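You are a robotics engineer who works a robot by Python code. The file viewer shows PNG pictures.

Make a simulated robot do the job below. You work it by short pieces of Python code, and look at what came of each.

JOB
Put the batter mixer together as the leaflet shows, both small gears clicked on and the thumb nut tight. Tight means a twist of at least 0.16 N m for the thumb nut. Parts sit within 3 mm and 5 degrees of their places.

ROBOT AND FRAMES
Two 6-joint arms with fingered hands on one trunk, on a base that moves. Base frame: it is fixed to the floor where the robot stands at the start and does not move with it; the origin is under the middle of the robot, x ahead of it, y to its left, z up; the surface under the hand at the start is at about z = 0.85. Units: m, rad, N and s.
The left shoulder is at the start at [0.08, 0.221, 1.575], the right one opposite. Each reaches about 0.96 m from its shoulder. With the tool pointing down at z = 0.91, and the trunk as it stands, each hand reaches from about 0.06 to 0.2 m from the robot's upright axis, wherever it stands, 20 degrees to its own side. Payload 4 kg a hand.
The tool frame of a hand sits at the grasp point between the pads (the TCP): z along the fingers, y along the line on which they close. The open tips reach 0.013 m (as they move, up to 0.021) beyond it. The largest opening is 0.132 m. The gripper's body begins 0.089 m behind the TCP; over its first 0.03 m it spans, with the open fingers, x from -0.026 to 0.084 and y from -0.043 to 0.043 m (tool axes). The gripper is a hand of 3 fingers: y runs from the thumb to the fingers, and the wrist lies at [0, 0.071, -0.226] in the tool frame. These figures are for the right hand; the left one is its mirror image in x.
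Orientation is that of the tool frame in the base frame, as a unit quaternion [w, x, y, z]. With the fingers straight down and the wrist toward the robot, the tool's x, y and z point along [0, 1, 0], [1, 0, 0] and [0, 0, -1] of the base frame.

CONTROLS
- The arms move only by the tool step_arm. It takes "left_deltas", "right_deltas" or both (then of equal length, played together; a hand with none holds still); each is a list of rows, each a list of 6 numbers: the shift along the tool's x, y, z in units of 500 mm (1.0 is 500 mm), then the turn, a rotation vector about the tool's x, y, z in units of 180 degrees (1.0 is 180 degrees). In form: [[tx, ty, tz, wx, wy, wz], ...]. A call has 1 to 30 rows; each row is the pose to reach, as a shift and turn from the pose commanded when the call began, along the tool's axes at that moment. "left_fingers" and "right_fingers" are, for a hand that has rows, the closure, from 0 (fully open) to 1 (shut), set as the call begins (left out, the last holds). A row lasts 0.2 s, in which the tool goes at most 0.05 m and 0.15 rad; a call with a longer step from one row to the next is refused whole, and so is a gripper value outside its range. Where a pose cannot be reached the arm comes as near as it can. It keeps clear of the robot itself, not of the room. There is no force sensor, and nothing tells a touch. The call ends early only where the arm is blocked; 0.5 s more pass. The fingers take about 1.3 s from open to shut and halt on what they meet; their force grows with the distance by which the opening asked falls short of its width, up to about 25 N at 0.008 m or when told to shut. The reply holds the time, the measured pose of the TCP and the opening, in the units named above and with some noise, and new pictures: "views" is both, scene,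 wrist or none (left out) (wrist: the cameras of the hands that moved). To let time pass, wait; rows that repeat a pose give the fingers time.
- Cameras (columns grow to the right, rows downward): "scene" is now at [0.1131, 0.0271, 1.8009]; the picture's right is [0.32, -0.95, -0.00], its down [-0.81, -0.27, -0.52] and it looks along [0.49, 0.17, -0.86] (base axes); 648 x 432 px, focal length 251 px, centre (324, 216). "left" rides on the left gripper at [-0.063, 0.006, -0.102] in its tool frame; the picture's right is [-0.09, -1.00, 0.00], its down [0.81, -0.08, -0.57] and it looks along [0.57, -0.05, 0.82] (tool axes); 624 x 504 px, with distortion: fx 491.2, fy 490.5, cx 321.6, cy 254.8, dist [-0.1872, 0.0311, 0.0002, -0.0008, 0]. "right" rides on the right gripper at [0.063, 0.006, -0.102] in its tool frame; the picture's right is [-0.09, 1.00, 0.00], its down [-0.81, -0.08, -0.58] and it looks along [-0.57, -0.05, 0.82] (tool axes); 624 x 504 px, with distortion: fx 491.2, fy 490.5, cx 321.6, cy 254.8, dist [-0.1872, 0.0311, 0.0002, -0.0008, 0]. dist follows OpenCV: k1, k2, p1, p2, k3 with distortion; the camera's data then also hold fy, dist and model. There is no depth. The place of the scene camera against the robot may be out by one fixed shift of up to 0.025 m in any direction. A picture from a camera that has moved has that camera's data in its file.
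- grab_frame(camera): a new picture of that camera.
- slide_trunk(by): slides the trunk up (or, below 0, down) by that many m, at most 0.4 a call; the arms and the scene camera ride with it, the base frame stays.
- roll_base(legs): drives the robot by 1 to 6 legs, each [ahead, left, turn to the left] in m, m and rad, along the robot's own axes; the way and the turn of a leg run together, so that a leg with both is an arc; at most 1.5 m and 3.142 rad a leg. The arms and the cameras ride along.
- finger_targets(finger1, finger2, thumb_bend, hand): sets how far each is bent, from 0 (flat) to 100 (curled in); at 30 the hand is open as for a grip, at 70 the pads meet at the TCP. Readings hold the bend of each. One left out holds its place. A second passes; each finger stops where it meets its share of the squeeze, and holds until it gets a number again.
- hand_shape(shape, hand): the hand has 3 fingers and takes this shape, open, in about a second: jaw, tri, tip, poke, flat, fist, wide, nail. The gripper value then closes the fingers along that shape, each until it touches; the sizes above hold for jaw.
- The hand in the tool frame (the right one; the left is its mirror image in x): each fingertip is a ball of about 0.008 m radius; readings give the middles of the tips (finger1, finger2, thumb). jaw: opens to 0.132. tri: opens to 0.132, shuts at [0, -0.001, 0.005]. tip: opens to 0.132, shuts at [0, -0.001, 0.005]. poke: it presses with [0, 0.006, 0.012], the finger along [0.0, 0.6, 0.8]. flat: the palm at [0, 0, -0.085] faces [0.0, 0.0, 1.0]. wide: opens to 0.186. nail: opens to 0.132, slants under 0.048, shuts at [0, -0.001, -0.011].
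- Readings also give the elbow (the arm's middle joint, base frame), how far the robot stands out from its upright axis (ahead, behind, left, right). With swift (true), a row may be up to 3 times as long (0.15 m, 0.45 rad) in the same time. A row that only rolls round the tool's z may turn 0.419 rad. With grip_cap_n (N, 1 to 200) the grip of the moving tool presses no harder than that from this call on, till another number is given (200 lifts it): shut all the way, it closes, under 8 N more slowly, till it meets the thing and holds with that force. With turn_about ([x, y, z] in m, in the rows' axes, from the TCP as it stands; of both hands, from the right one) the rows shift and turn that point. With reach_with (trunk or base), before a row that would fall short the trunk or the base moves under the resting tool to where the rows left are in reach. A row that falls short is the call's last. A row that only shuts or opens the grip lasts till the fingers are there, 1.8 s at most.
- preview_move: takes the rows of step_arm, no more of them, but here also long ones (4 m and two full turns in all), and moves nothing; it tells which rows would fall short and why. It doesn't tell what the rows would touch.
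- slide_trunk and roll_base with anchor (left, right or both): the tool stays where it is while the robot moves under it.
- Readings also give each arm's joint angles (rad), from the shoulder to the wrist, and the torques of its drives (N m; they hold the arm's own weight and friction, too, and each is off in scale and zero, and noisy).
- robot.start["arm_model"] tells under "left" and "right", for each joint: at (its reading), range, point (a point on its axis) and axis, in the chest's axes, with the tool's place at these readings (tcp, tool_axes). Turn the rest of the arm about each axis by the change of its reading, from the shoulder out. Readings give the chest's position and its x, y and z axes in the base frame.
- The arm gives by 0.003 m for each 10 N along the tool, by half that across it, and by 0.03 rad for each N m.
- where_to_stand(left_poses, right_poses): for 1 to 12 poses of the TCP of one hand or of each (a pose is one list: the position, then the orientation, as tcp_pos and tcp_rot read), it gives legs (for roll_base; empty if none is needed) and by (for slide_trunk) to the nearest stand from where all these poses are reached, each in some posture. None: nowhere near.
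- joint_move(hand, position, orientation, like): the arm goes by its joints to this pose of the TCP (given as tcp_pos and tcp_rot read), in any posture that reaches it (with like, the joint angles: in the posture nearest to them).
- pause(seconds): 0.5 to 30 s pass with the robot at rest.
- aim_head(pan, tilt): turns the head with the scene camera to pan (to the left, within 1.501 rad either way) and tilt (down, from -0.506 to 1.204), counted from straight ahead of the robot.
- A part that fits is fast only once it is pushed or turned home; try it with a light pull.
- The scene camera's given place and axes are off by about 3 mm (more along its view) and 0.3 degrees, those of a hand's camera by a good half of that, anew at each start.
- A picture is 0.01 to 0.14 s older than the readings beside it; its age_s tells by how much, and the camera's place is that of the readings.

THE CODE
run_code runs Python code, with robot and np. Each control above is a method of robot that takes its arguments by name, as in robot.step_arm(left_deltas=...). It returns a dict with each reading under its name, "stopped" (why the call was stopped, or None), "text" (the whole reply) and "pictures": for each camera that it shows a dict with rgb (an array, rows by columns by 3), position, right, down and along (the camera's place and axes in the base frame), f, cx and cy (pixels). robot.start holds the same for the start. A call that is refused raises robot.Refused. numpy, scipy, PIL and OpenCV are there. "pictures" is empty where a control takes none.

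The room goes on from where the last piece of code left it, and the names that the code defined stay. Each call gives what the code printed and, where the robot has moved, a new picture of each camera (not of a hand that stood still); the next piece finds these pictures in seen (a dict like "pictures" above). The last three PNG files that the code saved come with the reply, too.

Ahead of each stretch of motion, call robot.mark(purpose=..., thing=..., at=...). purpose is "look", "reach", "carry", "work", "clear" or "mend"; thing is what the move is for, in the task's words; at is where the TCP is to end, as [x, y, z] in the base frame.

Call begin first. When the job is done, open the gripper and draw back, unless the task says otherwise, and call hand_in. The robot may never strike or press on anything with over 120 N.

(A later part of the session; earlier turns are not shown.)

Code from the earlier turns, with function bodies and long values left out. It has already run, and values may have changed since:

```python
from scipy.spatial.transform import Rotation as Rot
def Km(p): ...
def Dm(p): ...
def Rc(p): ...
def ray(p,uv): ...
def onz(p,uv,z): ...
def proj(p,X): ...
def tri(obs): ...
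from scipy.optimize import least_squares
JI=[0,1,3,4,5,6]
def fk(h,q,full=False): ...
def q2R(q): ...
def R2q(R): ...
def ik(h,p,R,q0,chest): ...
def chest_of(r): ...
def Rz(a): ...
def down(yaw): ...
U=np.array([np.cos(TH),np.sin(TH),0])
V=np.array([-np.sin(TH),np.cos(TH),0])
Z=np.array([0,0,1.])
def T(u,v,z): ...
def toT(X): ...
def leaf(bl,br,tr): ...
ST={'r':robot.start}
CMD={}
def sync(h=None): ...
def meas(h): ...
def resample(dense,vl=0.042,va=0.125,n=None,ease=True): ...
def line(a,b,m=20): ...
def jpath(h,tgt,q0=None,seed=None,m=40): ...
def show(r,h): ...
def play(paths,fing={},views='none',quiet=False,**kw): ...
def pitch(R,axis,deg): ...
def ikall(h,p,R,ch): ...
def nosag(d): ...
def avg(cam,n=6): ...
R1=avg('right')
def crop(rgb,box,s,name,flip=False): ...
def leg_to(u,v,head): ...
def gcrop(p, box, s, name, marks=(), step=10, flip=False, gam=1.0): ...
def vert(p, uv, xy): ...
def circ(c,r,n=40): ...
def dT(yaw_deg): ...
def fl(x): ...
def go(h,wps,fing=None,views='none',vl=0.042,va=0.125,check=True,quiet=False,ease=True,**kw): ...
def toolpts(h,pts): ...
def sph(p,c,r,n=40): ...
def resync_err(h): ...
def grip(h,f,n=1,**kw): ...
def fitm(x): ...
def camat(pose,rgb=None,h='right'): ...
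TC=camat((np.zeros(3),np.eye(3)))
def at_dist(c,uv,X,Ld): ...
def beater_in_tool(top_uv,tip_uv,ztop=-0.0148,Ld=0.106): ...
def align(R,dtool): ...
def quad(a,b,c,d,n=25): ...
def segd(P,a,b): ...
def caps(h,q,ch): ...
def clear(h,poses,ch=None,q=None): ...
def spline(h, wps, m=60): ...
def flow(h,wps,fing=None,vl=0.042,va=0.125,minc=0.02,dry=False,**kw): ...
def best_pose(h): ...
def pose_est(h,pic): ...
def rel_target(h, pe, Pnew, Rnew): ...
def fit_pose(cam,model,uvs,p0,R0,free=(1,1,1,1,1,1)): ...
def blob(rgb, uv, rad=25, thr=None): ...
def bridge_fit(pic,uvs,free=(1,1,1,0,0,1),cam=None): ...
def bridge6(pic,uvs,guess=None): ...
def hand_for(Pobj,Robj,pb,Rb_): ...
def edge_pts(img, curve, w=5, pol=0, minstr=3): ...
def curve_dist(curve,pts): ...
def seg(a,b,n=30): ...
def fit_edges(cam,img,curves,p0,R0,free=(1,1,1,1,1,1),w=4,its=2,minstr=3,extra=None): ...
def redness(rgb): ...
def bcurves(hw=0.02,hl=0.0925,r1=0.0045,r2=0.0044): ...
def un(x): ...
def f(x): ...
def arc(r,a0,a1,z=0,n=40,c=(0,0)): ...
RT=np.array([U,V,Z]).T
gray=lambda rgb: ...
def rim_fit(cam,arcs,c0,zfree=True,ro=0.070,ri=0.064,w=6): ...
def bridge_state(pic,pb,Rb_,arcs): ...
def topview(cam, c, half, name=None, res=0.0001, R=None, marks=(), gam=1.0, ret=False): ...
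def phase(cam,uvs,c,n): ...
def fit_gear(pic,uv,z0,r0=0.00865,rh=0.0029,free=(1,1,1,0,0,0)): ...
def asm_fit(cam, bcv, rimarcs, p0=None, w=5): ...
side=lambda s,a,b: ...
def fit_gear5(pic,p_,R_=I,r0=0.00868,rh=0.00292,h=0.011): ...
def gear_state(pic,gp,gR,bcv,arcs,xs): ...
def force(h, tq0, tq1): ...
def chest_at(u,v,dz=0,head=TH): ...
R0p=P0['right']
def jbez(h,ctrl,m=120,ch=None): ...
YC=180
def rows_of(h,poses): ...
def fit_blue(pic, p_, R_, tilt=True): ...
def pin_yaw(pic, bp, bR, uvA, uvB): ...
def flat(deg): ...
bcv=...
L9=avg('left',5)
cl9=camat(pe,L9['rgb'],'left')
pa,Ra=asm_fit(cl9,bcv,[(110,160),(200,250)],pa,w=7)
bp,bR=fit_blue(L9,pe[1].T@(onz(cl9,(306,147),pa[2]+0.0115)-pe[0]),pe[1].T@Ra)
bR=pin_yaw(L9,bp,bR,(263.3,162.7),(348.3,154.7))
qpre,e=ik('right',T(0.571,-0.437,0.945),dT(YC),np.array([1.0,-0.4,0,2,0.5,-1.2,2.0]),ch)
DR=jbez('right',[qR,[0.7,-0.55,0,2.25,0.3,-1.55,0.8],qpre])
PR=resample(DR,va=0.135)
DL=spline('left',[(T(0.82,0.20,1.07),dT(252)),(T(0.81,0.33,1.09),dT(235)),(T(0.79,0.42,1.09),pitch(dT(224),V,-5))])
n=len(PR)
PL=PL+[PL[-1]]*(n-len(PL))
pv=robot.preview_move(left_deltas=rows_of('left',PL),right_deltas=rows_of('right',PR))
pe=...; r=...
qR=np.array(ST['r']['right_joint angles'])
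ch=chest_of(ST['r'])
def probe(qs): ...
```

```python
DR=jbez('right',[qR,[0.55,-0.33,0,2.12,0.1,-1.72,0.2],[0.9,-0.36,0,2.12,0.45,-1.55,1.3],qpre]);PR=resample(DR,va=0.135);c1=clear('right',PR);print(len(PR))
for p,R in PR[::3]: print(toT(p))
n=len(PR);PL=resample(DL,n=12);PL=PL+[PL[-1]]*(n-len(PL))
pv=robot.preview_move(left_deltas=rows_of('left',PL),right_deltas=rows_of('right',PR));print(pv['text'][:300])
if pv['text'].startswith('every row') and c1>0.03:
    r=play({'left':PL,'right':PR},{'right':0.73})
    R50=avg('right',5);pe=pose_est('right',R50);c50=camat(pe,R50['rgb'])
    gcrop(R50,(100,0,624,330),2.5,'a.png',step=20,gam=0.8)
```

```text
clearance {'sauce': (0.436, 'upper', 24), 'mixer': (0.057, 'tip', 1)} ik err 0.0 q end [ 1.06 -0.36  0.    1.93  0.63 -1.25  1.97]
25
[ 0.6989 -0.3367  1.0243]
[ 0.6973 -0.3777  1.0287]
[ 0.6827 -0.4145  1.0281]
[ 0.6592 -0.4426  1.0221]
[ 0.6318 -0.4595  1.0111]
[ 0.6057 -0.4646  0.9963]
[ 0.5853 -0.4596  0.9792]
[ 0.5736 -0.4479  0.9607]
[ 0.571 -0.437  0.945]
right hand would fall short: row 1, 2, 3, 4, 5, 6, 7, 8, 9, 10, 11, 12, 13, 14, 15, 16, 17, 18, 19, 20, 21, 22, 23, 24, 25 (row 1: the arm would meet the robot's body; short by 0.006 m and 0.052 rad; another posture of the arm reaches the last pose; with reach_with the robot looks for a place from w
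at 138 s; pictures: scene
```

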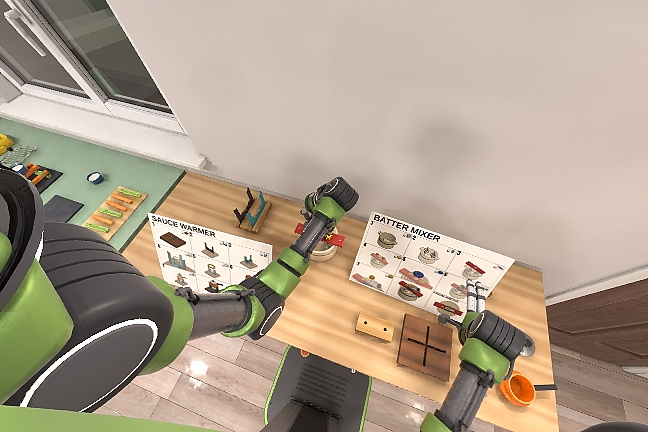

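```python
ok=False
for c1q in ([0.42,-0.30,0,2.08,-0.05,-1.70,-0.2],[0.40,-0.25,0,2.03,-0.08,-1.75,-0.3],[0.36,-0.22,0,2.0,-0.1,-1.8,-0.33]):
    DR=jbez('right',[qR,c1q,[0.95,-0.38,0,2.12,0.45,-1.5,1.3],qpre]);PR=resample(DR,va=0.135);c1=clear('right',PR)
    t=robot.preview_move(right_deltas=rows_of('right',PR))['text'];print(len(PR),t[:250])
    if t.startswith('every row') and c1>0.03: ok=True;break
if ok:
    n=len(PR);PL=resample(DL,n=12);PL=PL+[PL[-1]]*(n-len(PL))
    pv=robot.preview_move(left_deltas=rows_of('left',PL),right_deltas=rows_of('right',PR));print(pv['text'][:300])
    if pv['text'].startswith('every row'):
        r=play({'left':PL,'right':PR},{'right':0.73})
        R50=avg('right',5);pe=pose_est('right',R50);c50=camat(pe,R50['rgb'])
        gcrop(R50,(100,0,624,330),2.5,'a.png',step=20,gam=0.8)
```

```text
clearance {'sauce': (0.436, 'upper', 24), 'mixer': (0.049, 'tip', 2)} ik err 0.0 q end [ 1.06 -0.36  0.    1.93  0.63 -1.25  1.97]
25 every row is in reach
right fingertips at the last pose, as now bent (base frame): [[0.636, -0.218, 0.939], [0.626, -0.196, 0.939], [0.764, -0.15, 0.939]]
every row is in reach
left fingertips at the last pose, as now bent (base frame): [[0.538, 0.668, 1.082], [0.56, 0.659, 1.083], [0.577, 0.729, 1.088]]
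right fingertips at the last pose, as now bent (base frame): [[0.636, -0.218, 0.939], [0.626, -0.196, 0.939], [0.764, -0.15, 0.939]]
left T [0.7908 0.4203 1.0896] err mm [ 0.8002  0.338  -0.4   ] rot err [ 0.1   0.32 -0.06] gap 0.0549 q [0.426, 0.003, 0.0, 2.004, -0.204, -1.271, -2.791] stopped None
right T [ 0.5725 -0.4389  0.9448] err mm [ 1.519  -1.9122 -0.1891] rot err [0.03 0.25 0.07] gap 0.036 q [1.082, -0.358, 0.0, 1.923, 0.639, -1.265, 1.951] stopped None
at 144 s; pictures: scene, right, left, a.png
```

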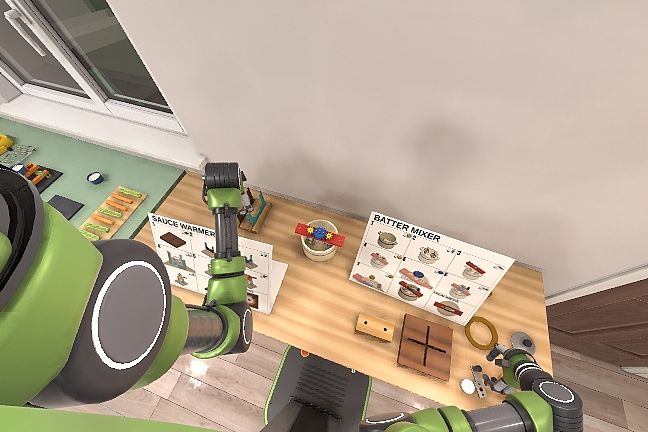

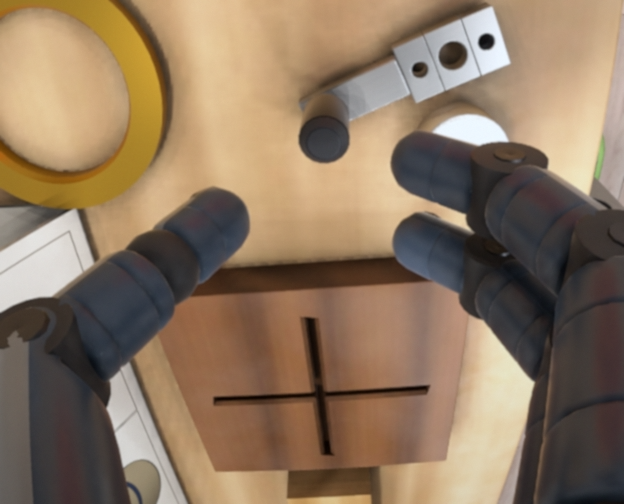

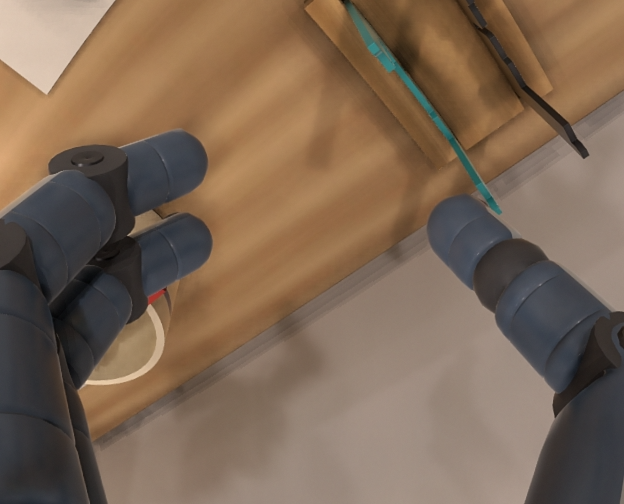

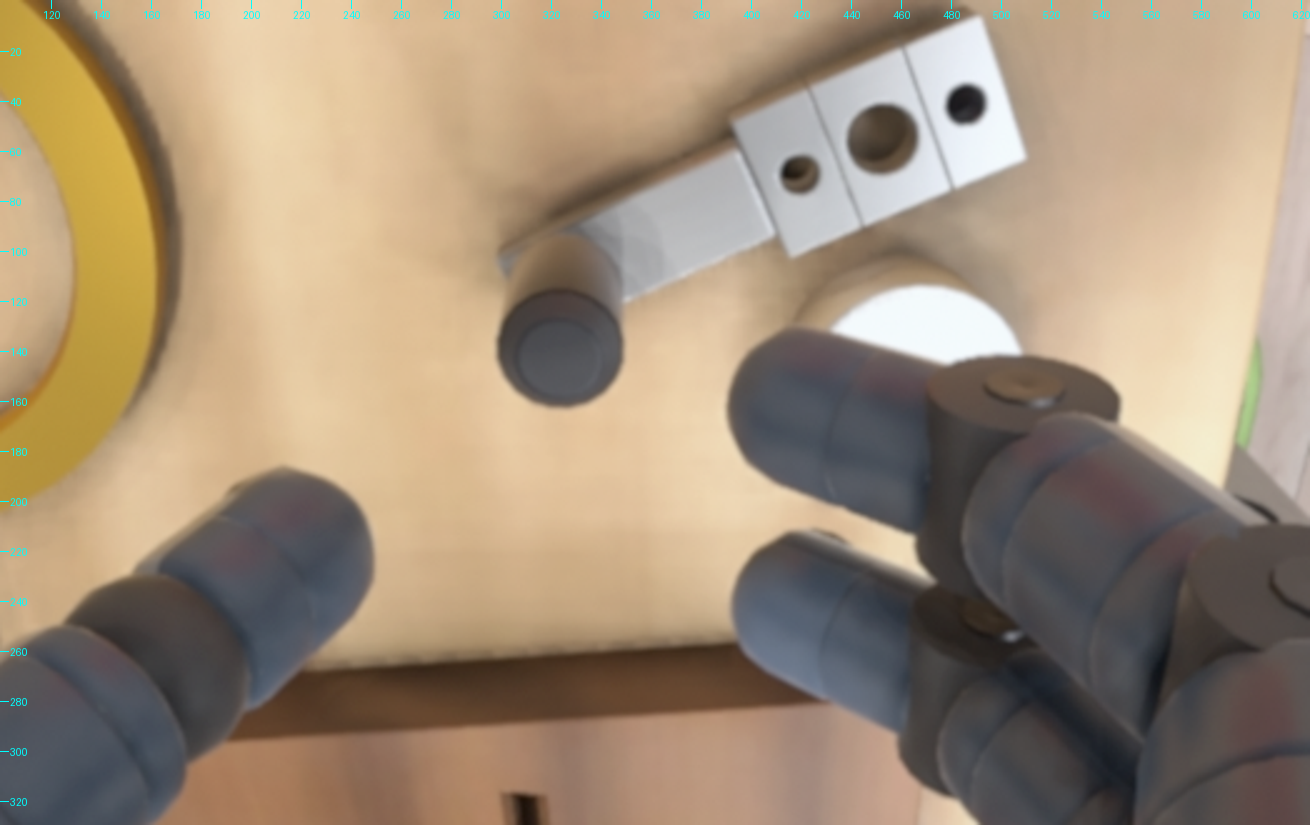

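```python
hs=[(419.3,69),(452.6,54.8),(486,41)]
for z in (0.858,0.8595,0.861):
    X=[onz(c50,q,z) for q in hs];print(z,np.linalg.norm(X[0]-X[2]).round(5),toT(X[1]))
X,e=tri([(c50,(452.6,54.8)),(R0p,(471.3,391.7)),(R1,(359,215.5))]);print('hub',toT(X),e)
X,e=tri([(c50,(323.3,142.3)),(R0p,(543,381)),(R1,(390.5,260))]);print('knob',toT(X),e)
zc=0.8595
X=[onz(c50,q,zc) for q in hs];ex=(X[0]-X[2]);ex/=np.linalg.norm(ex);CDIR=np.degrees(np.arctan2(ex@V,ex@U));print('dir',CDIR)
Rcr=flat(CDIR);pc=X[1]
for q in [(391.7,47.7),(415.7,102.7),(510.5,63),(491,5.3),(394.5,59.5),(409.3,93),(349,120.5),(298.7,103),(438.5,55),(466.8,54.5),(411.5,69),(427,69)]: print(q,(Rcr.T@(onz(c50,q,zc)-pc)*1000).round(1))
for s_ in (0.054,0.055,0.056): print(s_,vert(c50,(323.3,142.3),pc+ex*s_))
print('knob d',np.linalg.norm(onz(c50,(298.3,139),0.883)-onz(c50,(348.7,139),0.883)),np.linalg.norm(onz(c50,(306.3,142),0.885)-onz(c50,(340.3,142),0.885)))
gcrop(R50,(280,0,520,170),5.5,'a.png',step=10,gam=0.8)
```

```text
0.858 0.02747 [ 0.5205 -0.4574  0.858 ]
0.8595 0.02725 [ 0.5209 -0.4578  0.8595]
0.861 0.02703 [ 0.5212 -0.4582  0.861 ]
hub [ 0.5203 -0.4583  0.858 ] [array([ 0.4, -2.3]), array([0.2, 0.4]), array([ 1. , -0.2])]
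knob [ 0.5711 -0.4378  0.8848] [array([ 1.8, -4. ]), array([ 0.1, -0.2]), array([1.2, 0.6])]
dir 20.445132040770158
(391.7, 47.7) [20.2 11.8  0. ]
(415.7, 102.7) [ 19.6 -12.    0. ]
(510.5, 63) [-20.2 -11.8   0. ]
(491, 5.3) [-19.5  11.9   0. ]
(394.5, 59.5) [20.9  7.2  0. ]
(409.3, 93) [20.5 -7.3  0. ]
(349, 120.5) [46.4 -7.7  0. ]
(298.7, 103) [61.1  7.3  0. ]
(438.5, 55) [5.  2.1 0. ]
(466.8, 54.5) [-5.1 -2.   0. ]
(411.5, 69) [16.4  1.2  0. ]
(427, 69) [10.9 -1.2  0. ]
0.054 (np.float64(0.8913), 0.0002)
0.055 (np.float64(0.8903), 0.0007)
0.056 (np.float64(0.8892), 0.0016)
knob d 0.01778819430863797 0.01188918583085523
at 144 s; pictures: a.png
```

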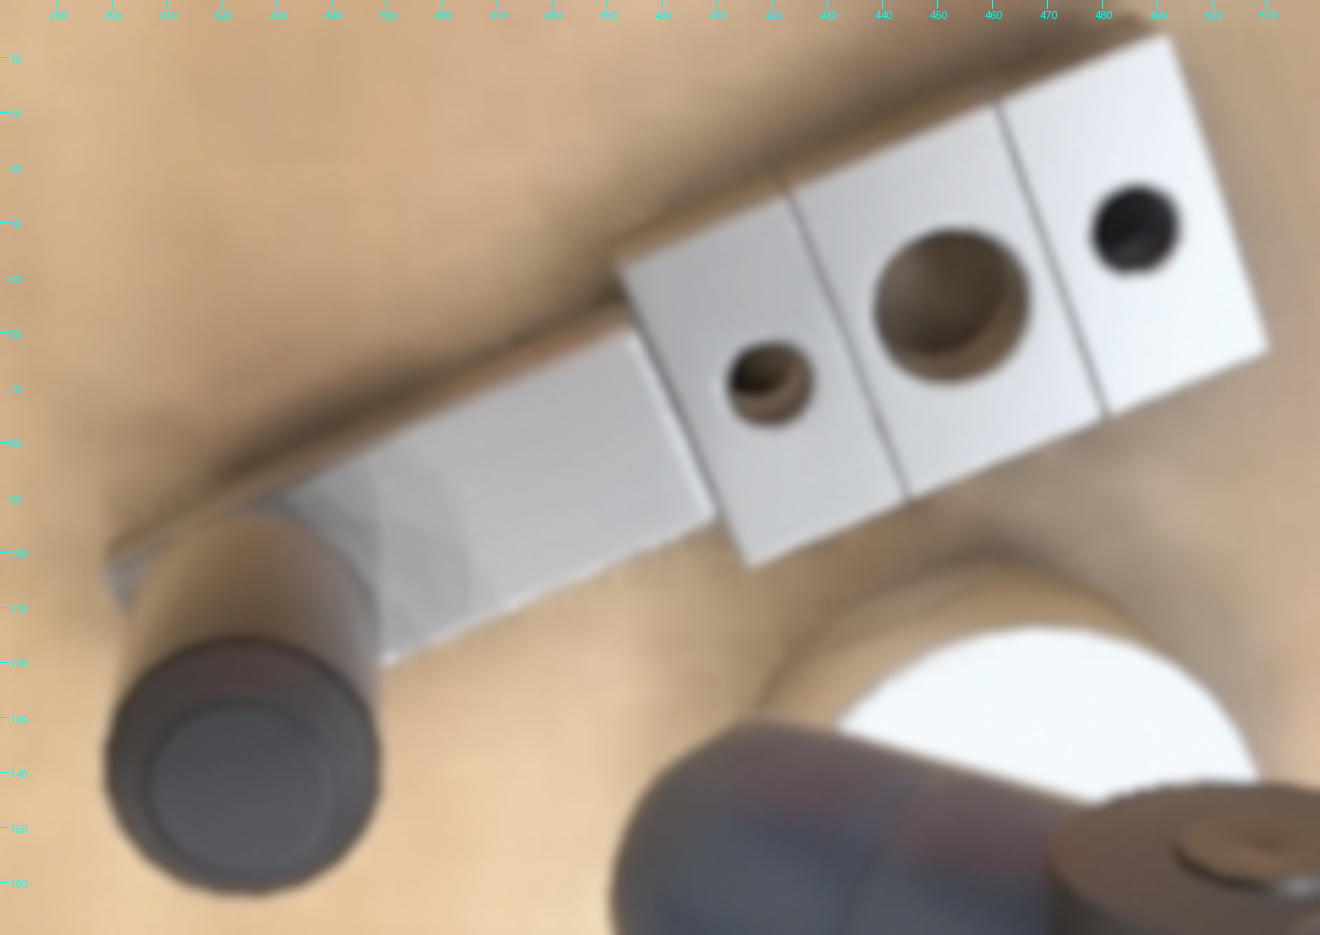

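```python
knob=pc+ex*0.0543
Rg=dT(171)
tg=rel_target('right',pe,np.r_[knob[:2],0.8775]-Rg@np.array([0,0.003,0]),Rg)
r=go('right',[tg],vl=0.02)
R51=avg('right',4);pe=pose_est('right',R51);c51=camat(pe,R51['rgb'])
gcrop(R51,(180,20,580,320),3.2,'a.png',[proj(c51,knob+Z*0.031),proj(c51,pc)],step=20,gam=0.8)
```

```text
right T [ 0.5745 -0.4386  0.8777] err mm [ 1.3607 -0.9537 -0.4425] rot err [ 0.25 -0.09  0.1 ] gap 0.0359 q [1.054, -0.346, 0.0, 1.712, 0.654, -0.993, 1.979] stopped None
at 146 s; pictures: scene, right, a.png
```

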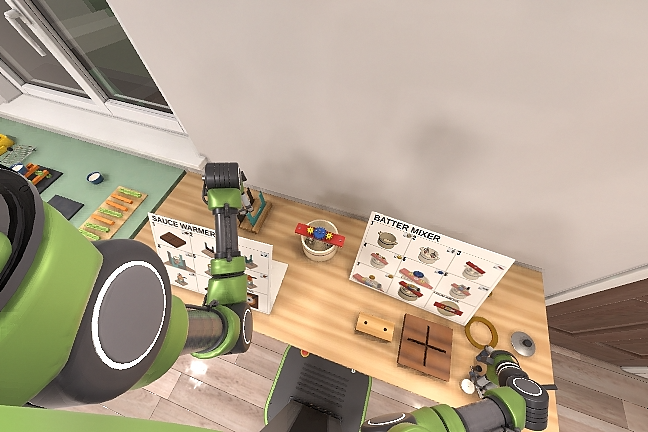

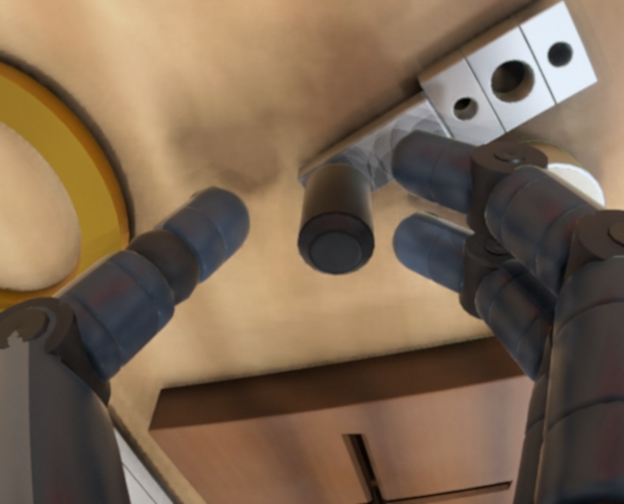

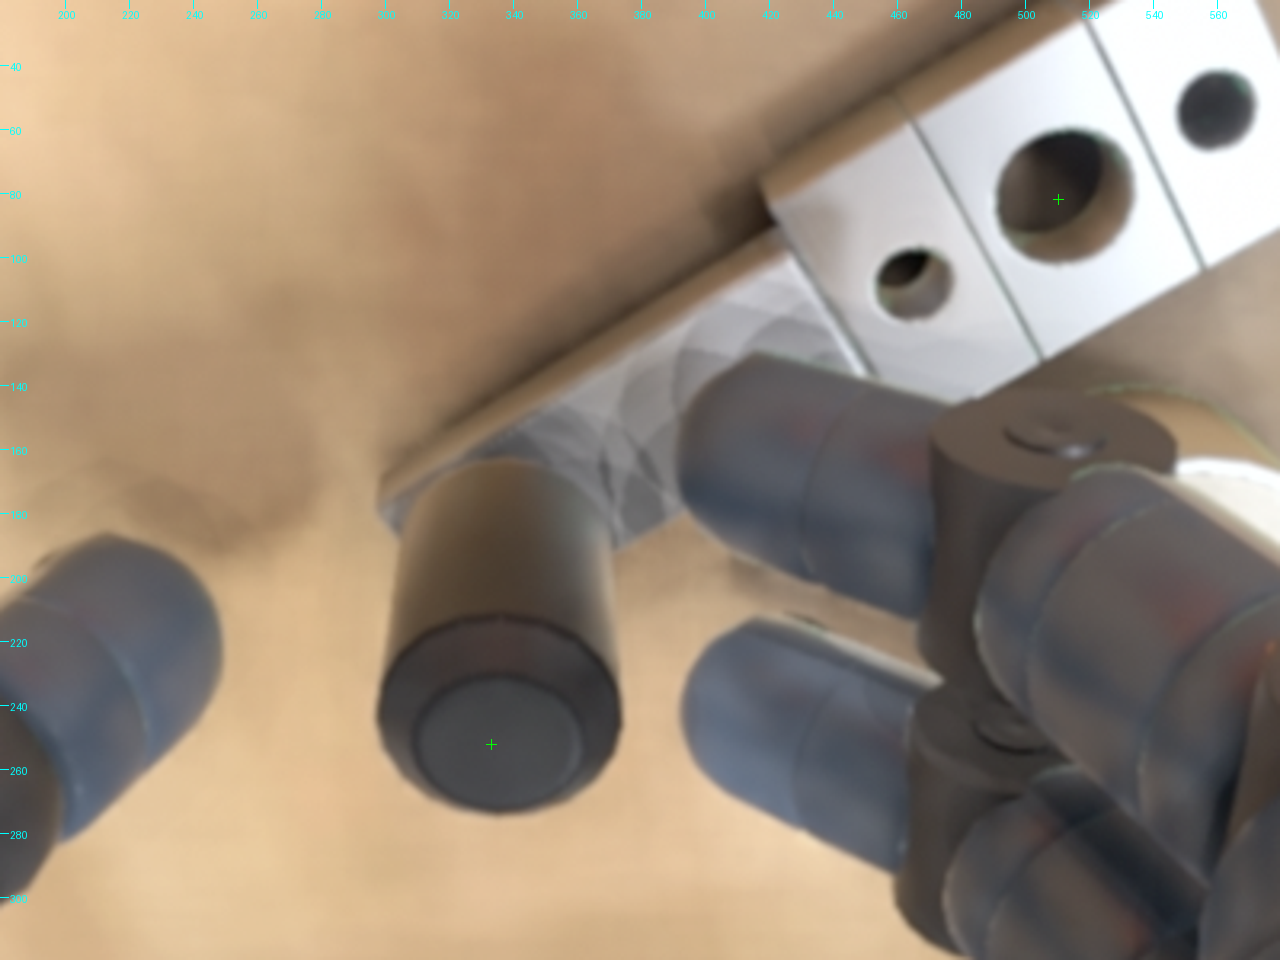

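```python
r=grip('right',1.0,n=7,grip_cap_n=15);print(r['right_fingertips'],r['right_bend'])
R52=avg('right',3)
robot.mark(purpose='carry',thing='crank',at=fl(T(0.82,0.215,0.99)))
p0,R0=CMD['right']
r=play({'right':[(p0+Z*z,R0) for z in (0.002,0.006,0.012,0.02,0.027)]});print(r['right_fingertips'],r['right_bend'])
R53=avg('right',4)
gcrop(R52,(220,0,624,300),2.4,'b.png',step=20,gam=0.8)
gcrop(R53,(220,0,624,300),3.2,'a.png',step=20,gam=0.8)
```

```text
right T [ 0.5744 -0.4385  0.8777] err mm [ 1.3079 -0.8225 -0.4425] rot err [ 0.25 -0.09  0.1 ] gap 0.0108 q [1.054, -0.346, 0.0, 1.712, 0.654, -0.993, 1.981] stopped None
[[0.0116, 0.0126, 0.0055], [-0.0123, 0.0116, 0.0046], [0.0003, -0.0114, 0.0034]] [68.0, 68.0, 67.0]
right T [ 0.5744 -0.4383  0.9054] err mm [ 1.2944 -0.5993  0.2575] rot err [ 0.25 -0.09  0.1 ] gap 0.0108 q [1.059, -0.365, 0.0, 1.81, 0.628, -1.058, 2.03] stopped None
[[0.0116, 0.0126, 0.0055], [-0.0123, 0.0116, 0.0046], [0.0003, -0.0114, 0.0034]] [68.0, 68.0, 67.0]
at 150 s; pictures: scene, right, b.png, a.png
```

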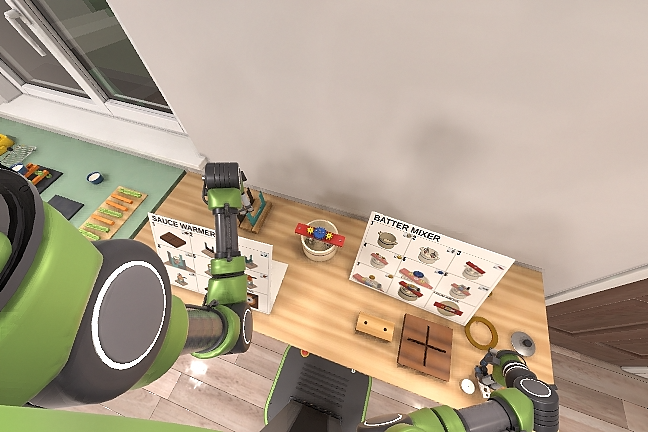

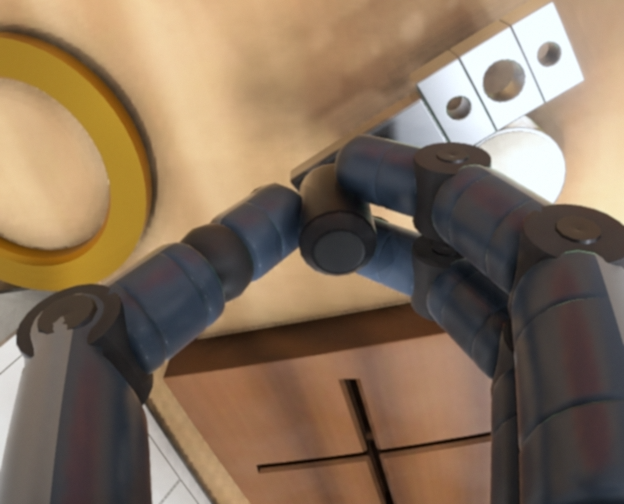

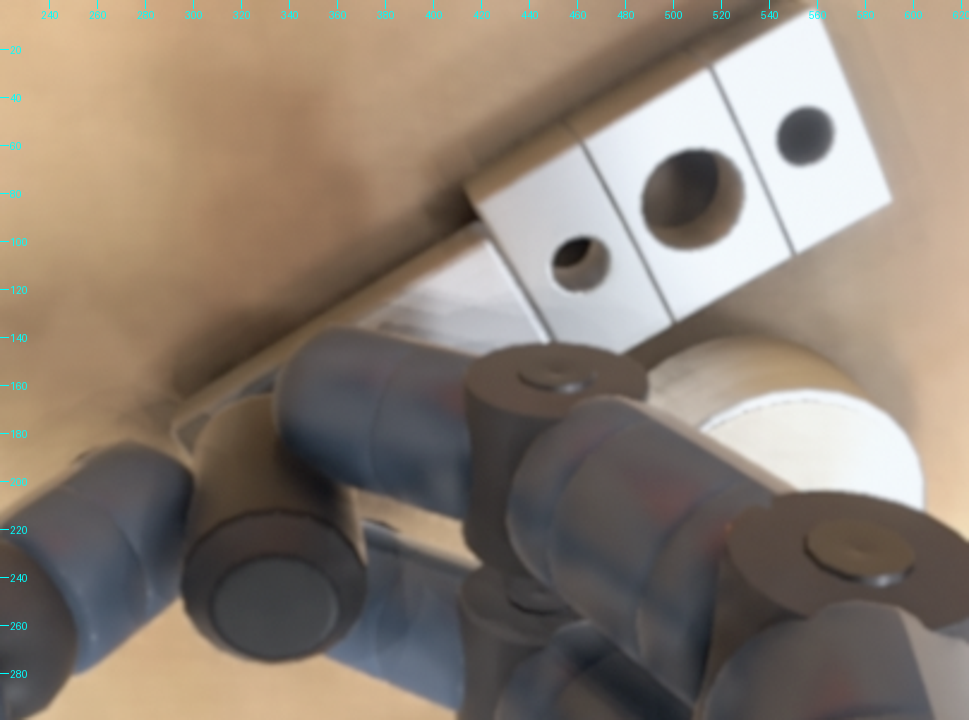

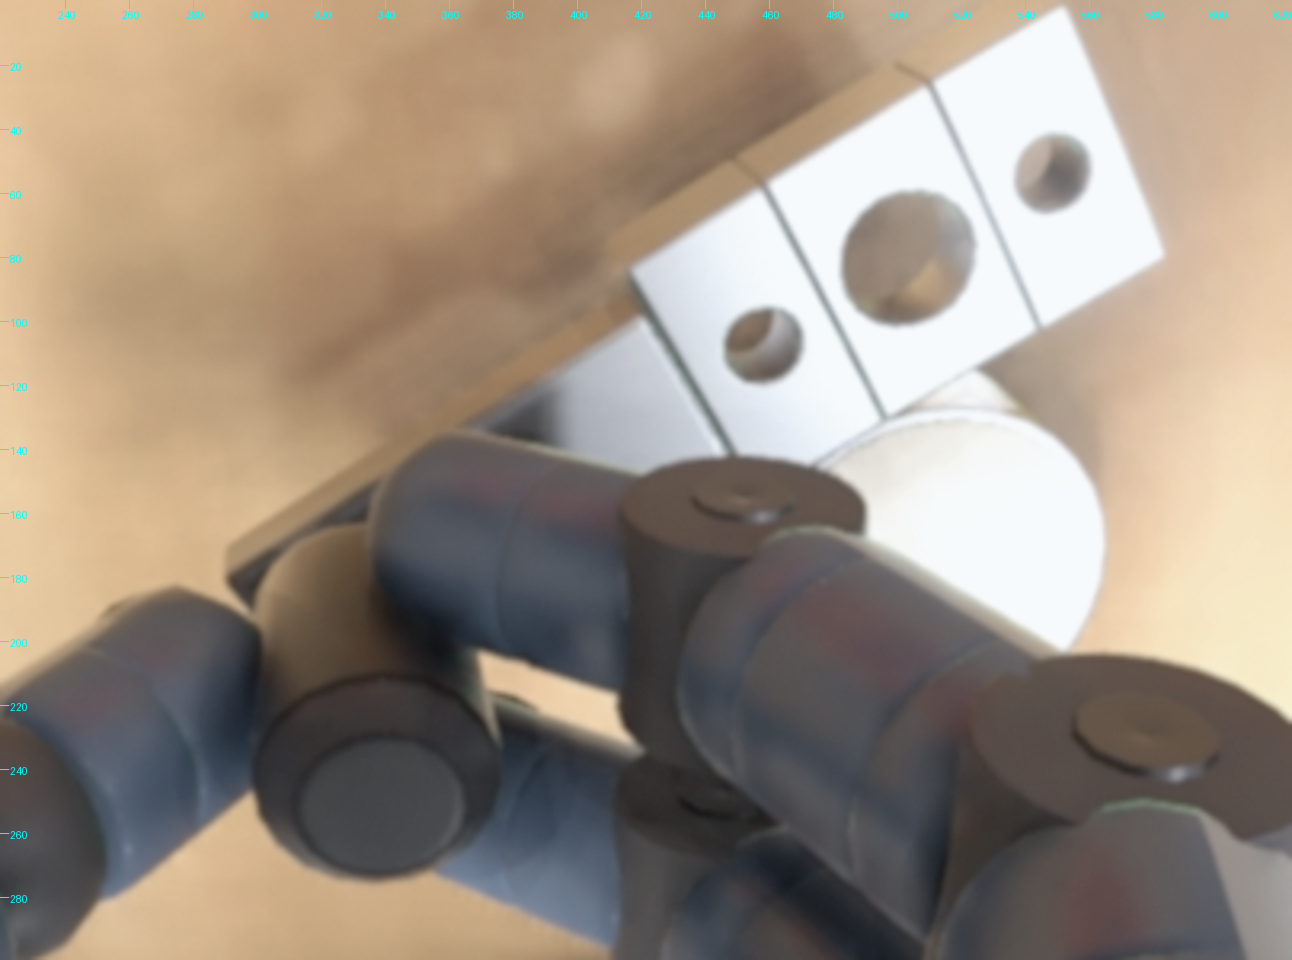

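```python
u51=dict(hi=(464.8,108.3),hc=(512,80.7),ho=(559.3,54),A=(420.3,83),C=(597,81),E=(297.5,179.5),s1=(464,58),s2=(505,131),s3=(519.5,26),s4=(556,103.5))
z51=0.8595
for z in (0.858,0.8595,0.861): print(z,np.linalg.norm(onz(c51,u51['hi'],z)-onz(c51,u51['ho'],z)).round(5),end='; ')
pc=onz(c51,u51['hc'],z51);ex=onz(c51,u51['hi'],z51)-onz(c51,u51['ho'],z51);sc=0.0272/np.linalg.norm(ex)
z51=c51['position'][2]-(c51['position'][2]-z51)*sc;print('z',z51)
pc=onz(c51,u51['hc'],z51);ex=onz(c51,u51['hi'],z51)-onz(c51,u51['ho'],z51);ex/=np.linalg.norm(ex)
Rcr=np.array([ex,np.cross(-Z,ex),-Z]).T
CM={k:Rcr.T@(onz(c51,q,z51)-pc) for k,q in u51.items()}
for k in CM: print(k,(CM[k]*1000).round(1),end=' ')
print('\nknob',[vert(c51,(335.3,251.7),pc+ex*s_) for s_ in (0.0535,0.054,0.0545,0.055)],'thick',vert(c51,(417.5,75.5),pc+Rcr@CM['A'])[0]-z51)
kz=vert(c51,(335.3,251.7),pc+ex*0.054)[0]-z51
CM['K']=Rcr.T@(onz(c51,(335.3,251.7),z51+kz)-pc);print(CM['K'])
def crank_fit(uv,p_,R_):
    ks=list(uv);p_,R_,e=fit_pose(TC,[CM[k] for k in ks],[uv[k] for k in ks],p_,R_)
    print('hub in tool',p_,'axis tilt',np.degrees(R_[:2,2]).round(2),'dir',np.degrees(np.arctan2(R_[1,0],R_[0,0])).round(2),'res',np.abs(e).max());return p_,R_
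kp,kR=pe[1].T@(pc-pe[0]),pe[1].T@Rcr;print(kp)
u53=dict(hi=(458,107.3),hc=(503.2,80),ho=(548.2,53.5),A=(416,84),C=(583.5,79),K=(338.3,251.3),E=(290.3,180.7),s1=(458,56.5),s2=(495.7,130),s3=(509.7,25),s4=(544.5,102))
kp,kR=crank_fit(u53,kp,kR)
Rck=flat(89.5-0.3)
tp,Rn=hand_for(T(0.8198,0.1608,0.9525+0.032+0.009+0.008),Rck,kp,kR);print(toT(tp),np.degrees(np.arctan2(*toT(Rn[:,1])[[1,0]])),toT(Rn[:,2]))
p0,R0=CMD['right']
wps=[(T(0.57,-0.43,1.0),dT(180)),(T(0.58,-0.1,1.03),dT(205)),(T(0.66,0.16,1.05),dT(236)),(tp+T(-0.01,0,0.03),Rn),(tp,Rn)]
P=flow('right',wps,dry=True,vl=0.036)
print(robot.preview_move(right_deltas=rows_of('right',P))['text'][:300])
```

```text
0.858 0.02775; 0.8595 0.02741; 0.861 0.02707; z 0.8604185756779257
hi [13.6 -0.1  0. ] hc [0. 0. 0.] ho [-13.6  -0.1   0. ] A [20.1 11.8  0. ] C [-20.1 -11.8   0. ] E [60.6  7.1  0. ] s1 [ 8.  11.5  0. ] s2 [  7.2 -11.4   0. ] s3 [-7.4 11.4  0. ] s4 [ -7.9 -11.7   0. ] 
knob [(np.float64(0.892), 0.0002), (np.float64(0.8916), 0.0003), (np.float64(0.8912), 0.0007), (np.float64(0.8908), 0.0011)] thick -0.0062185756779257195
[ 0.0538 -0.0001 -0.0312]
[0.0281 0.0504 0.0171]
hub in tool [0.0277 0.0491 0.0199] axis tilt [-0.81 -4.29] dir -118.08 res 1.7
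[0.8197 0.2184 1.0173] -118.86132133149923 [-0.0237 -0.0724 -0.9971]
clearance {'sauce': (0.079, 'palm', 19), 'mixer': (0.089, 'cam', 16)} ik err 0.0201 q end [-0.77  0.54  0.    1.06  0.19 -1.01  2.79]
[ 0.5728 -0.4321  0.9216]
[ 0.5734 -0.4069  0.9456]
[ 0.5752 -0.3758  0.9617]
[ 0.578  -0.343   0.9739]
[ 0.5816 -0.3096  0.9838]
[ 0.586  -0.2757  0.9921]
[ 0.5912 -0.2418  0.9993]
[ 0.5971 -0.2078  1.0056]
[ 0.6039 -0.1738  1.0112]
[ 0.6116 -0.1399  1.0162]
[ 0.6201 -0.1061  1.0206]
[ 0.6297 -0.0726  1.0246]
[ 0.6403 -0.0393  1.0282]
[ 0.6521 -0.0064  1.0313]
[0.6652 0.026  1.034 ]
[0.6798 0.0579 1.0362]
[0.696  0.0889 1.0379]
[0.7141 0.119  1.0389]
[0.7344 0.1476 1.039 ]
[0.7572 0.1742 1.0379]
[0.783  0.1978 1.0346]
[0.8115 0.2157 1.0256]
[0.8197 0.2184 1.0173]
right hand would fall short: row 3, 4, 5, 6, 7, 8, 9, 10, 11, 12, 13, 14, 15, 16, 17, 18, 19, 20, 21, 22, 23 (row 3: the arm would meet the robot's body; short by 0.022 m and 0.035 rad; another posture of the arm reaches the last pose; with reach_with the robot looks for a place from which the rows
at 150 s; pictures: scene
```

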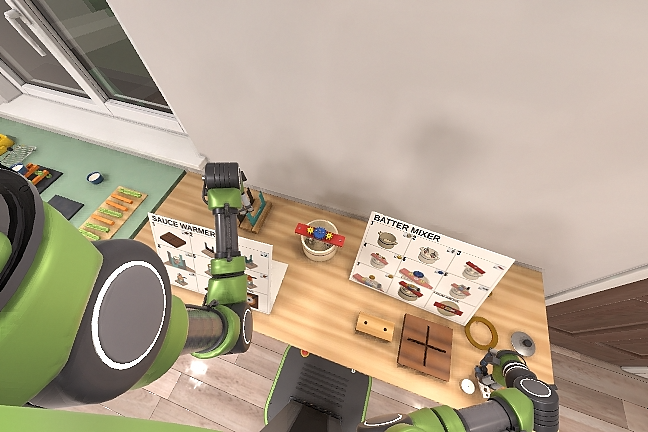

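```python
tp=tp+T(0.0003,-0.001,0.001)
wps=[(T(0.60,-0.445,0.99),dT(183)),(T(0.72,-0.33,1.03),dT(205)),(T(0.66,-0.05,1.04),dT(232)),(T(0.70,0.17,1.05),dT(243)),(tp+T(-0.01,0,0.03),Rn),(tp,Rn)]
P=flow('right',wps,dry=True,vl=0.036)
q=np.array(ST['r']['right_joint angles']);ch=chest_of(ST['r'])
for p,R in P[::2]:
    q,e=ik('right',p,R,q,ch);print(q[JI].round(2),end=' ')
r=flow('right',wps,vl=0.036,minc=0.025)
if r:
    R54=avg('right',5);pe=pose_est('right',R54);c54=camat(pe,R54['rgb'])
    gcrop(R54,(200,0,624,300),3.1,'a.png',step=20,gam=0.8)
```

```text
clearance {'sauce': (0.092, 'palm', 19), 'mixer': (0.062, 'cam', 15)} ik err 0.0 q end [-0.77  0.54  0.    1.07  0.19 -1.01  2.79]
[ 0.5799 -0.4371  0.9213]
[ 0.5976 -0.4242  0.9484]
[ 0.6148 -0.4009  0.9681]
[ 0.6291 -0.3722  0.9825]
[ 0.6408 -0.341   0.9935]
[ 0.6504 -0.3083  1.0023]
[ 0.6585 -0.2748  1.0094]
[ 0.6656 -0.2409  1.0153]
[ 0.6718 -0.2067  1.0204]
[ 0.6776 -0.1723  1.0247]
[ 0.6832 -0.1377  1.0284]
[ 0.6888 -0.1032  1.0316]
[ 0.6946 -0.0686  1.0343]
[ 0.7009 -0.0341  1.0367]
[0.7078 0.0003 1.0387]
[0.7157 0.0346 1.0402]
[0.725  0.0685 1.0413]
[0.736  0.1018 1.0419]
[0.7493 0.1344 1.0418]
[0.7658 0.1654 1.0405]
[0.7865 0.1935 1.0371]
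[0.8123 0.2147 1.0272]
[0.82   0.2174 1.0183]
[ 1.02 -0.36  1.86  0.6  -1.1   2.06] [ 0.85 -0.37  2.    0.58 -1.23  2.12] [ 0.62 -0.4   2.09  0.55 -1.26  2.2 ] [ 0.36 -0.42  2.15  0.5  -1.24  2.32] [ 0.08 -0.4   2.17  0.42 -1.21  2.47] [-0.18 -0.35  2.16  0.33 -1.2   2.62] [-0.39 -0.25  2.1   0.26 -1.21  2.74] [-0.55 -0.12  2.    0.21 -1.23  2.82] [-0.67  0.03  1.85  0.18 -1.23  2.85] [-0.75  0.2   1.64  0.18 -1.2   2.85] [-0.78  0.4   1.34  0.18 -1.13  2.83] [-0.77  0.54  1.07  0.19 -1.01  2.79] clearance {'sauce': (0.092, 'palm', 19), 'mixer': (0.062, 'cam', 15)} ik err 0.0 q end [-0.77  0.54  0.    1.07  0.19 -1.01  2.79]
right T [0.8206 0.2188 1.0192] err mm [0.6957 1.3711 0.9026] rot err [ 0.2  -0.1   0.12] gap 0.0102 q [-0.777, 0.517, 0.0, 1.115, 0.187, -1.03, 2.794] stopped None
at 155 s; pictures: scene, right, a.png
```

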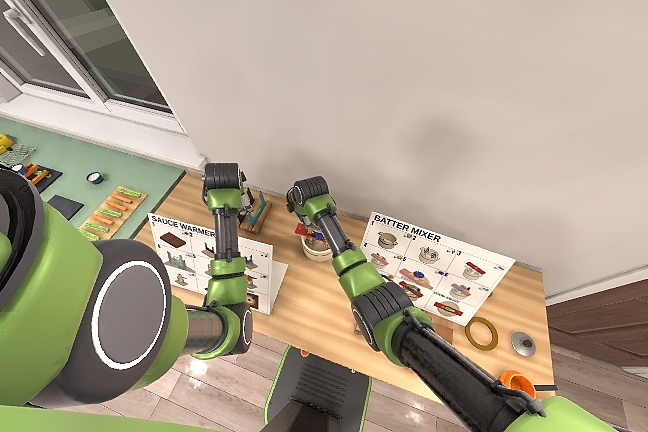

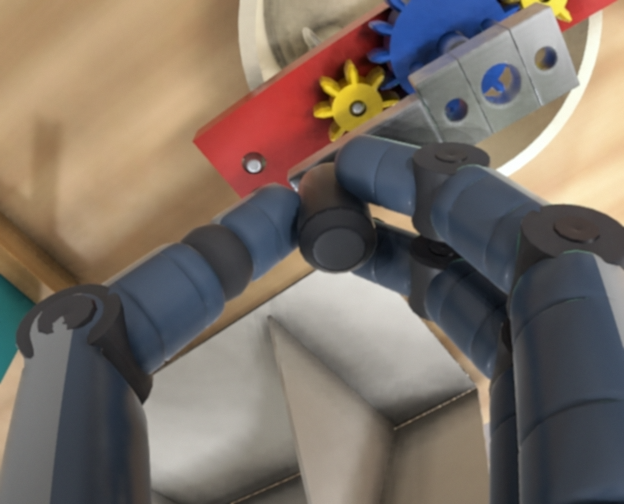

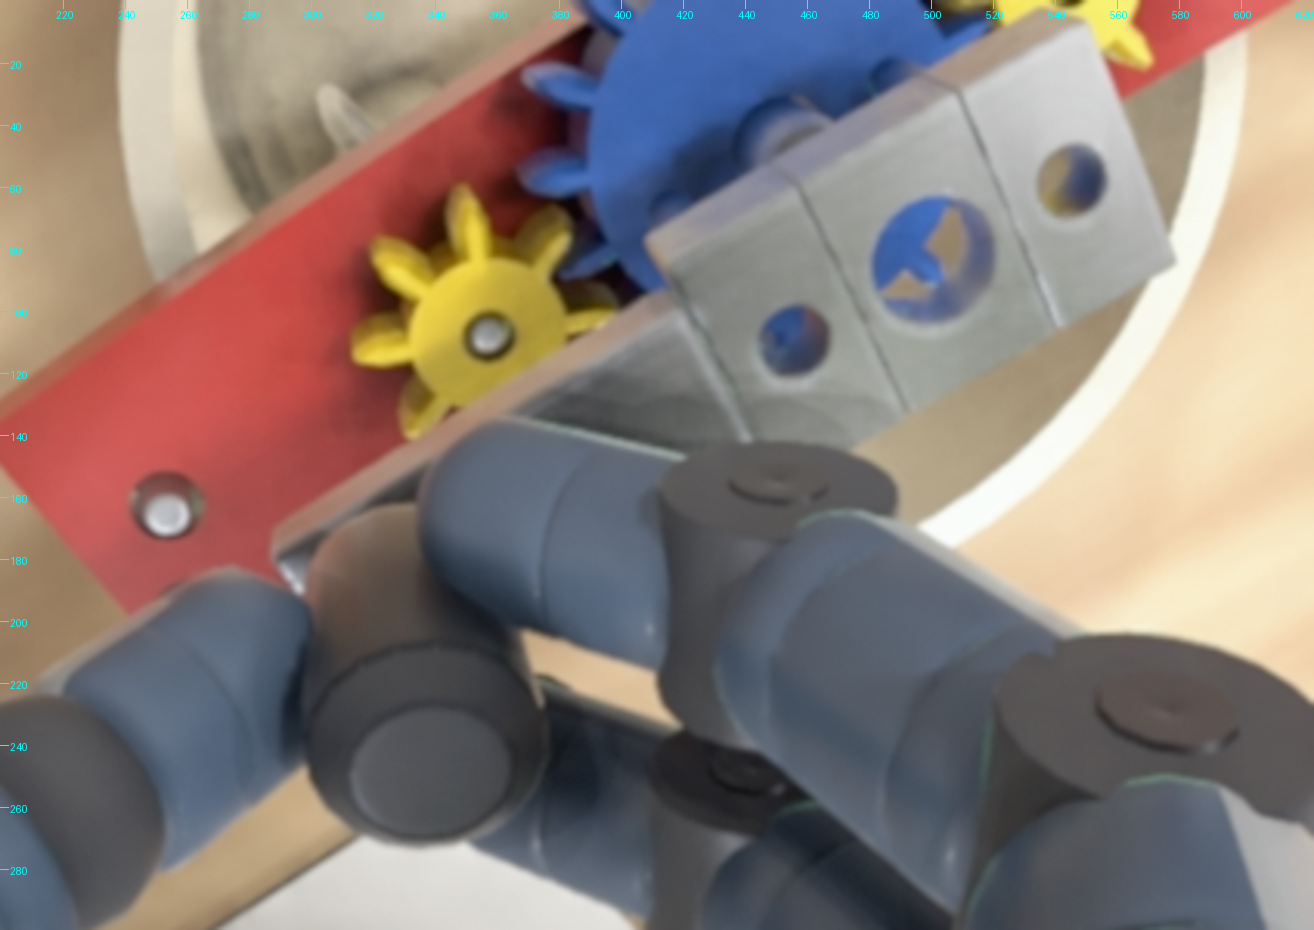

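```python
u54=dict(hi=(456,109),hc=(500.5,83),ho=(545,57.5),A=(415.5,86),C=(578.7,84),K=(338.2,248.3),E=(287.5,177.5),s1=(457,58),s2=(492.7,132.3),s3=(509,28.5),s4=(541,105))
kp,kR=crank_fit(u54,kp,kR)
def asm_fit2(cam,items,p0,R0,w=6):
    # items: (curve in bridge frame, channel)
    f=cam['rgb'].astype(float);chn=dict(r=f[...,0]-f[...,1],g=f.mean(2),b=f[...,2]-f[...,0],y=f[...,1]-f[...,2],B=f[...,2],G=f[...,1])
    for it in range(4):
        obs=[edge_pts(chn[k],proj(cam,p0+c@R0.T),w if it<2 else 3,minstr=2.5)[0] for c,k in items]
        un=lambda x:(p0+x[:3],Rz(x[3])@R0)
        def fn(x):
            p,R=un(x);return np.concatenate([curve_dist(proj(cam,p+c@R.T),o) for (c,k),o in zip(items,obs) if len(o)])
        s=least_squares(fn,np.zeros(4),x_scale=1e-3,loss='soft_l1',f_scale=0.4);p0,R0=un(s.x)
    print('asm',toT(p0),'yaw',np.degrees(Rot.from_matrix(R0@dT(180).T).as_rotvec()[2]).round(2),'n',[len(o) for o in obs],'res',[round(float(np.median(curve_dist(proj(cam,p0+c@R0.T),o))),2) for (c,k),o in zip(items,obs) if len(o)])
    return p0,R0
def rimarc(r_,a0,a1): return arc(r_,a0,a1)@RT.T@dT(180)+np.array([0,0,0.012])
pa,Ra,e=fit_pose(c54,[(-0.036,0,-0.0112),(-0.080,0,-0.0015),(-0.0927,-0.02,0),(0.036,0,-0.0112)],[(357,107.5),(253,164),(194.3,140),(543.5,-5)],T(0.82,0.161,0.9525),dT(179.5),(1,1,1,0,0,1));print(toT(pa),e)
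items=[(seg((-0.025,-0.02,0.012),(-0.088,-0.02,0.012)),'r'),(seg((-0.0927,-0.017,0),(-0.0927,0.003,0),15),'r'),(circ((-0.080,0,0),0.0043),'r'),(circ((-0.036,0,-0.0112),0.0029),'y'),
       (seg((0.038,0.02,0),(0.06,0.02,0),15),'r'),(rimarc(0.070,35,65),'g'),(rimarc(0.070,185,240),'g'),(rimarc(0.064,185,240),'g')]
pa,Ra=asm_fit2(c54,items,pa,Ra)
def crank_off(pe,kp,kR,pa,Ra):
    w=pe[0]+pe[1]@kp;Rw_=pe[1]@kR
    print('hub top - bridge top',toT(w-pa)*1000,'hub bottom',toT(w+Rw_[:,2]*0.0095-pa)*1000,'rot',toT(np.degrees(Rot.from_matrix(Rw_@(Rz(np.pi)@Ra).T).as_rotvec())))
crank_off(pe,kp,kR,pa,Ra)
gcrop(R54,(180,0,624,220),3,'a.png',[proj(c54,pa+c_@Ra.T) for c_,k in items]+[proj(c54,pa+circ((0,0,-0.0112),r_)@Ra.T) for r_ in (0.0206,0.00525)]+[proj(c54,pa+circ((s_,0,-0.0112),0.0024)@Ra.T) for s_ in (-0.0136,0.0136)],step=20,gam=0.8)
```

```text
hub in tool [0.0265 0.0491 0.0215] axis tilt [-0.93 -5.46] dir -116.33 res 3.2
[0.82   0.1628 0.9504] [ 0.5 -0.6  0.6  0.1 -0.8  0.2 -0.3  0.3]
asm [0.8208 0.1628 0.9516] yaw -0.51 n [18, 15, 35, 40, 13, 25, 40, 38] res [0.35, 0.35, -0.26, -0.03, -0.05, -0.09, 0.17, -0.36]
hub top - bridge top [-2.1364 -0.69   50.1048] hub bottom [-2.0302 -0.4803 40.6077] rot [ 1.2756 -0.6188 -1.952 ]
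at 155 s; pictures: a.png
```

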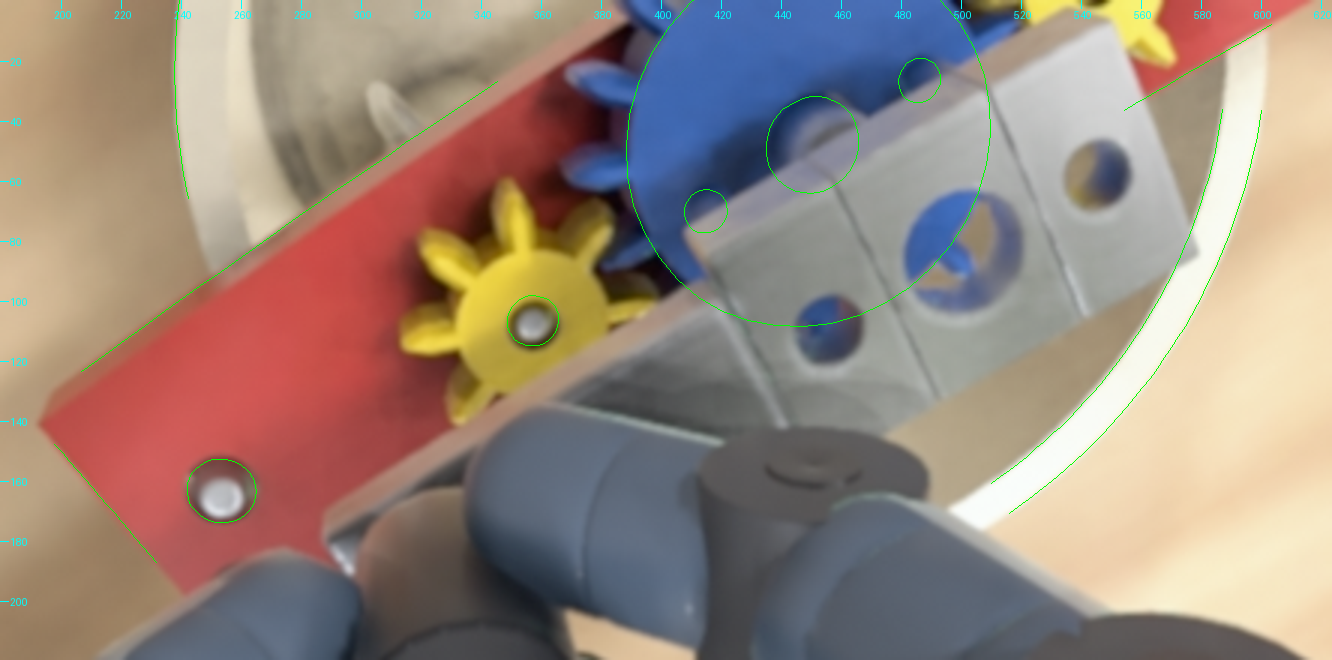

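```python
Rck=Rz(np.pi-np.radians(0.3))@Ra
tp,Rn=hand_for(pa+Z*(0.032+0.0095+0.003),Rck,kp,kR)
w1=rel_target('right',pe,tp,Rn)
r=play({'right':[(w1[0]-Z*z,w1[1]) for z in (-0.002,0.001,0.005,0.009,0.0115)]})
R55=avg('right',5);pe=pose_est('right',R55);c55=camat(pe,R55['rgb'])
gcrop(R55,(200,0,624,300),3.1,'a.png',step=20,gam=0.8)
gcrop(R55,(400,0,600,150),6.5,'b.png',step=10,gam=0.8)
```

```text
right T [0.8205 0.2185 1.0003] err mm [-0.0906  0.0271  0.3816] rot err [ 0.12 -0.03  0.07] gap 0.0093 q [-0.777, 0.545, 0.0, 1.018, 0.201, -0.99, 2.752] stopped None
at 157 s; pictures: scene, right, a.png, b.png
```

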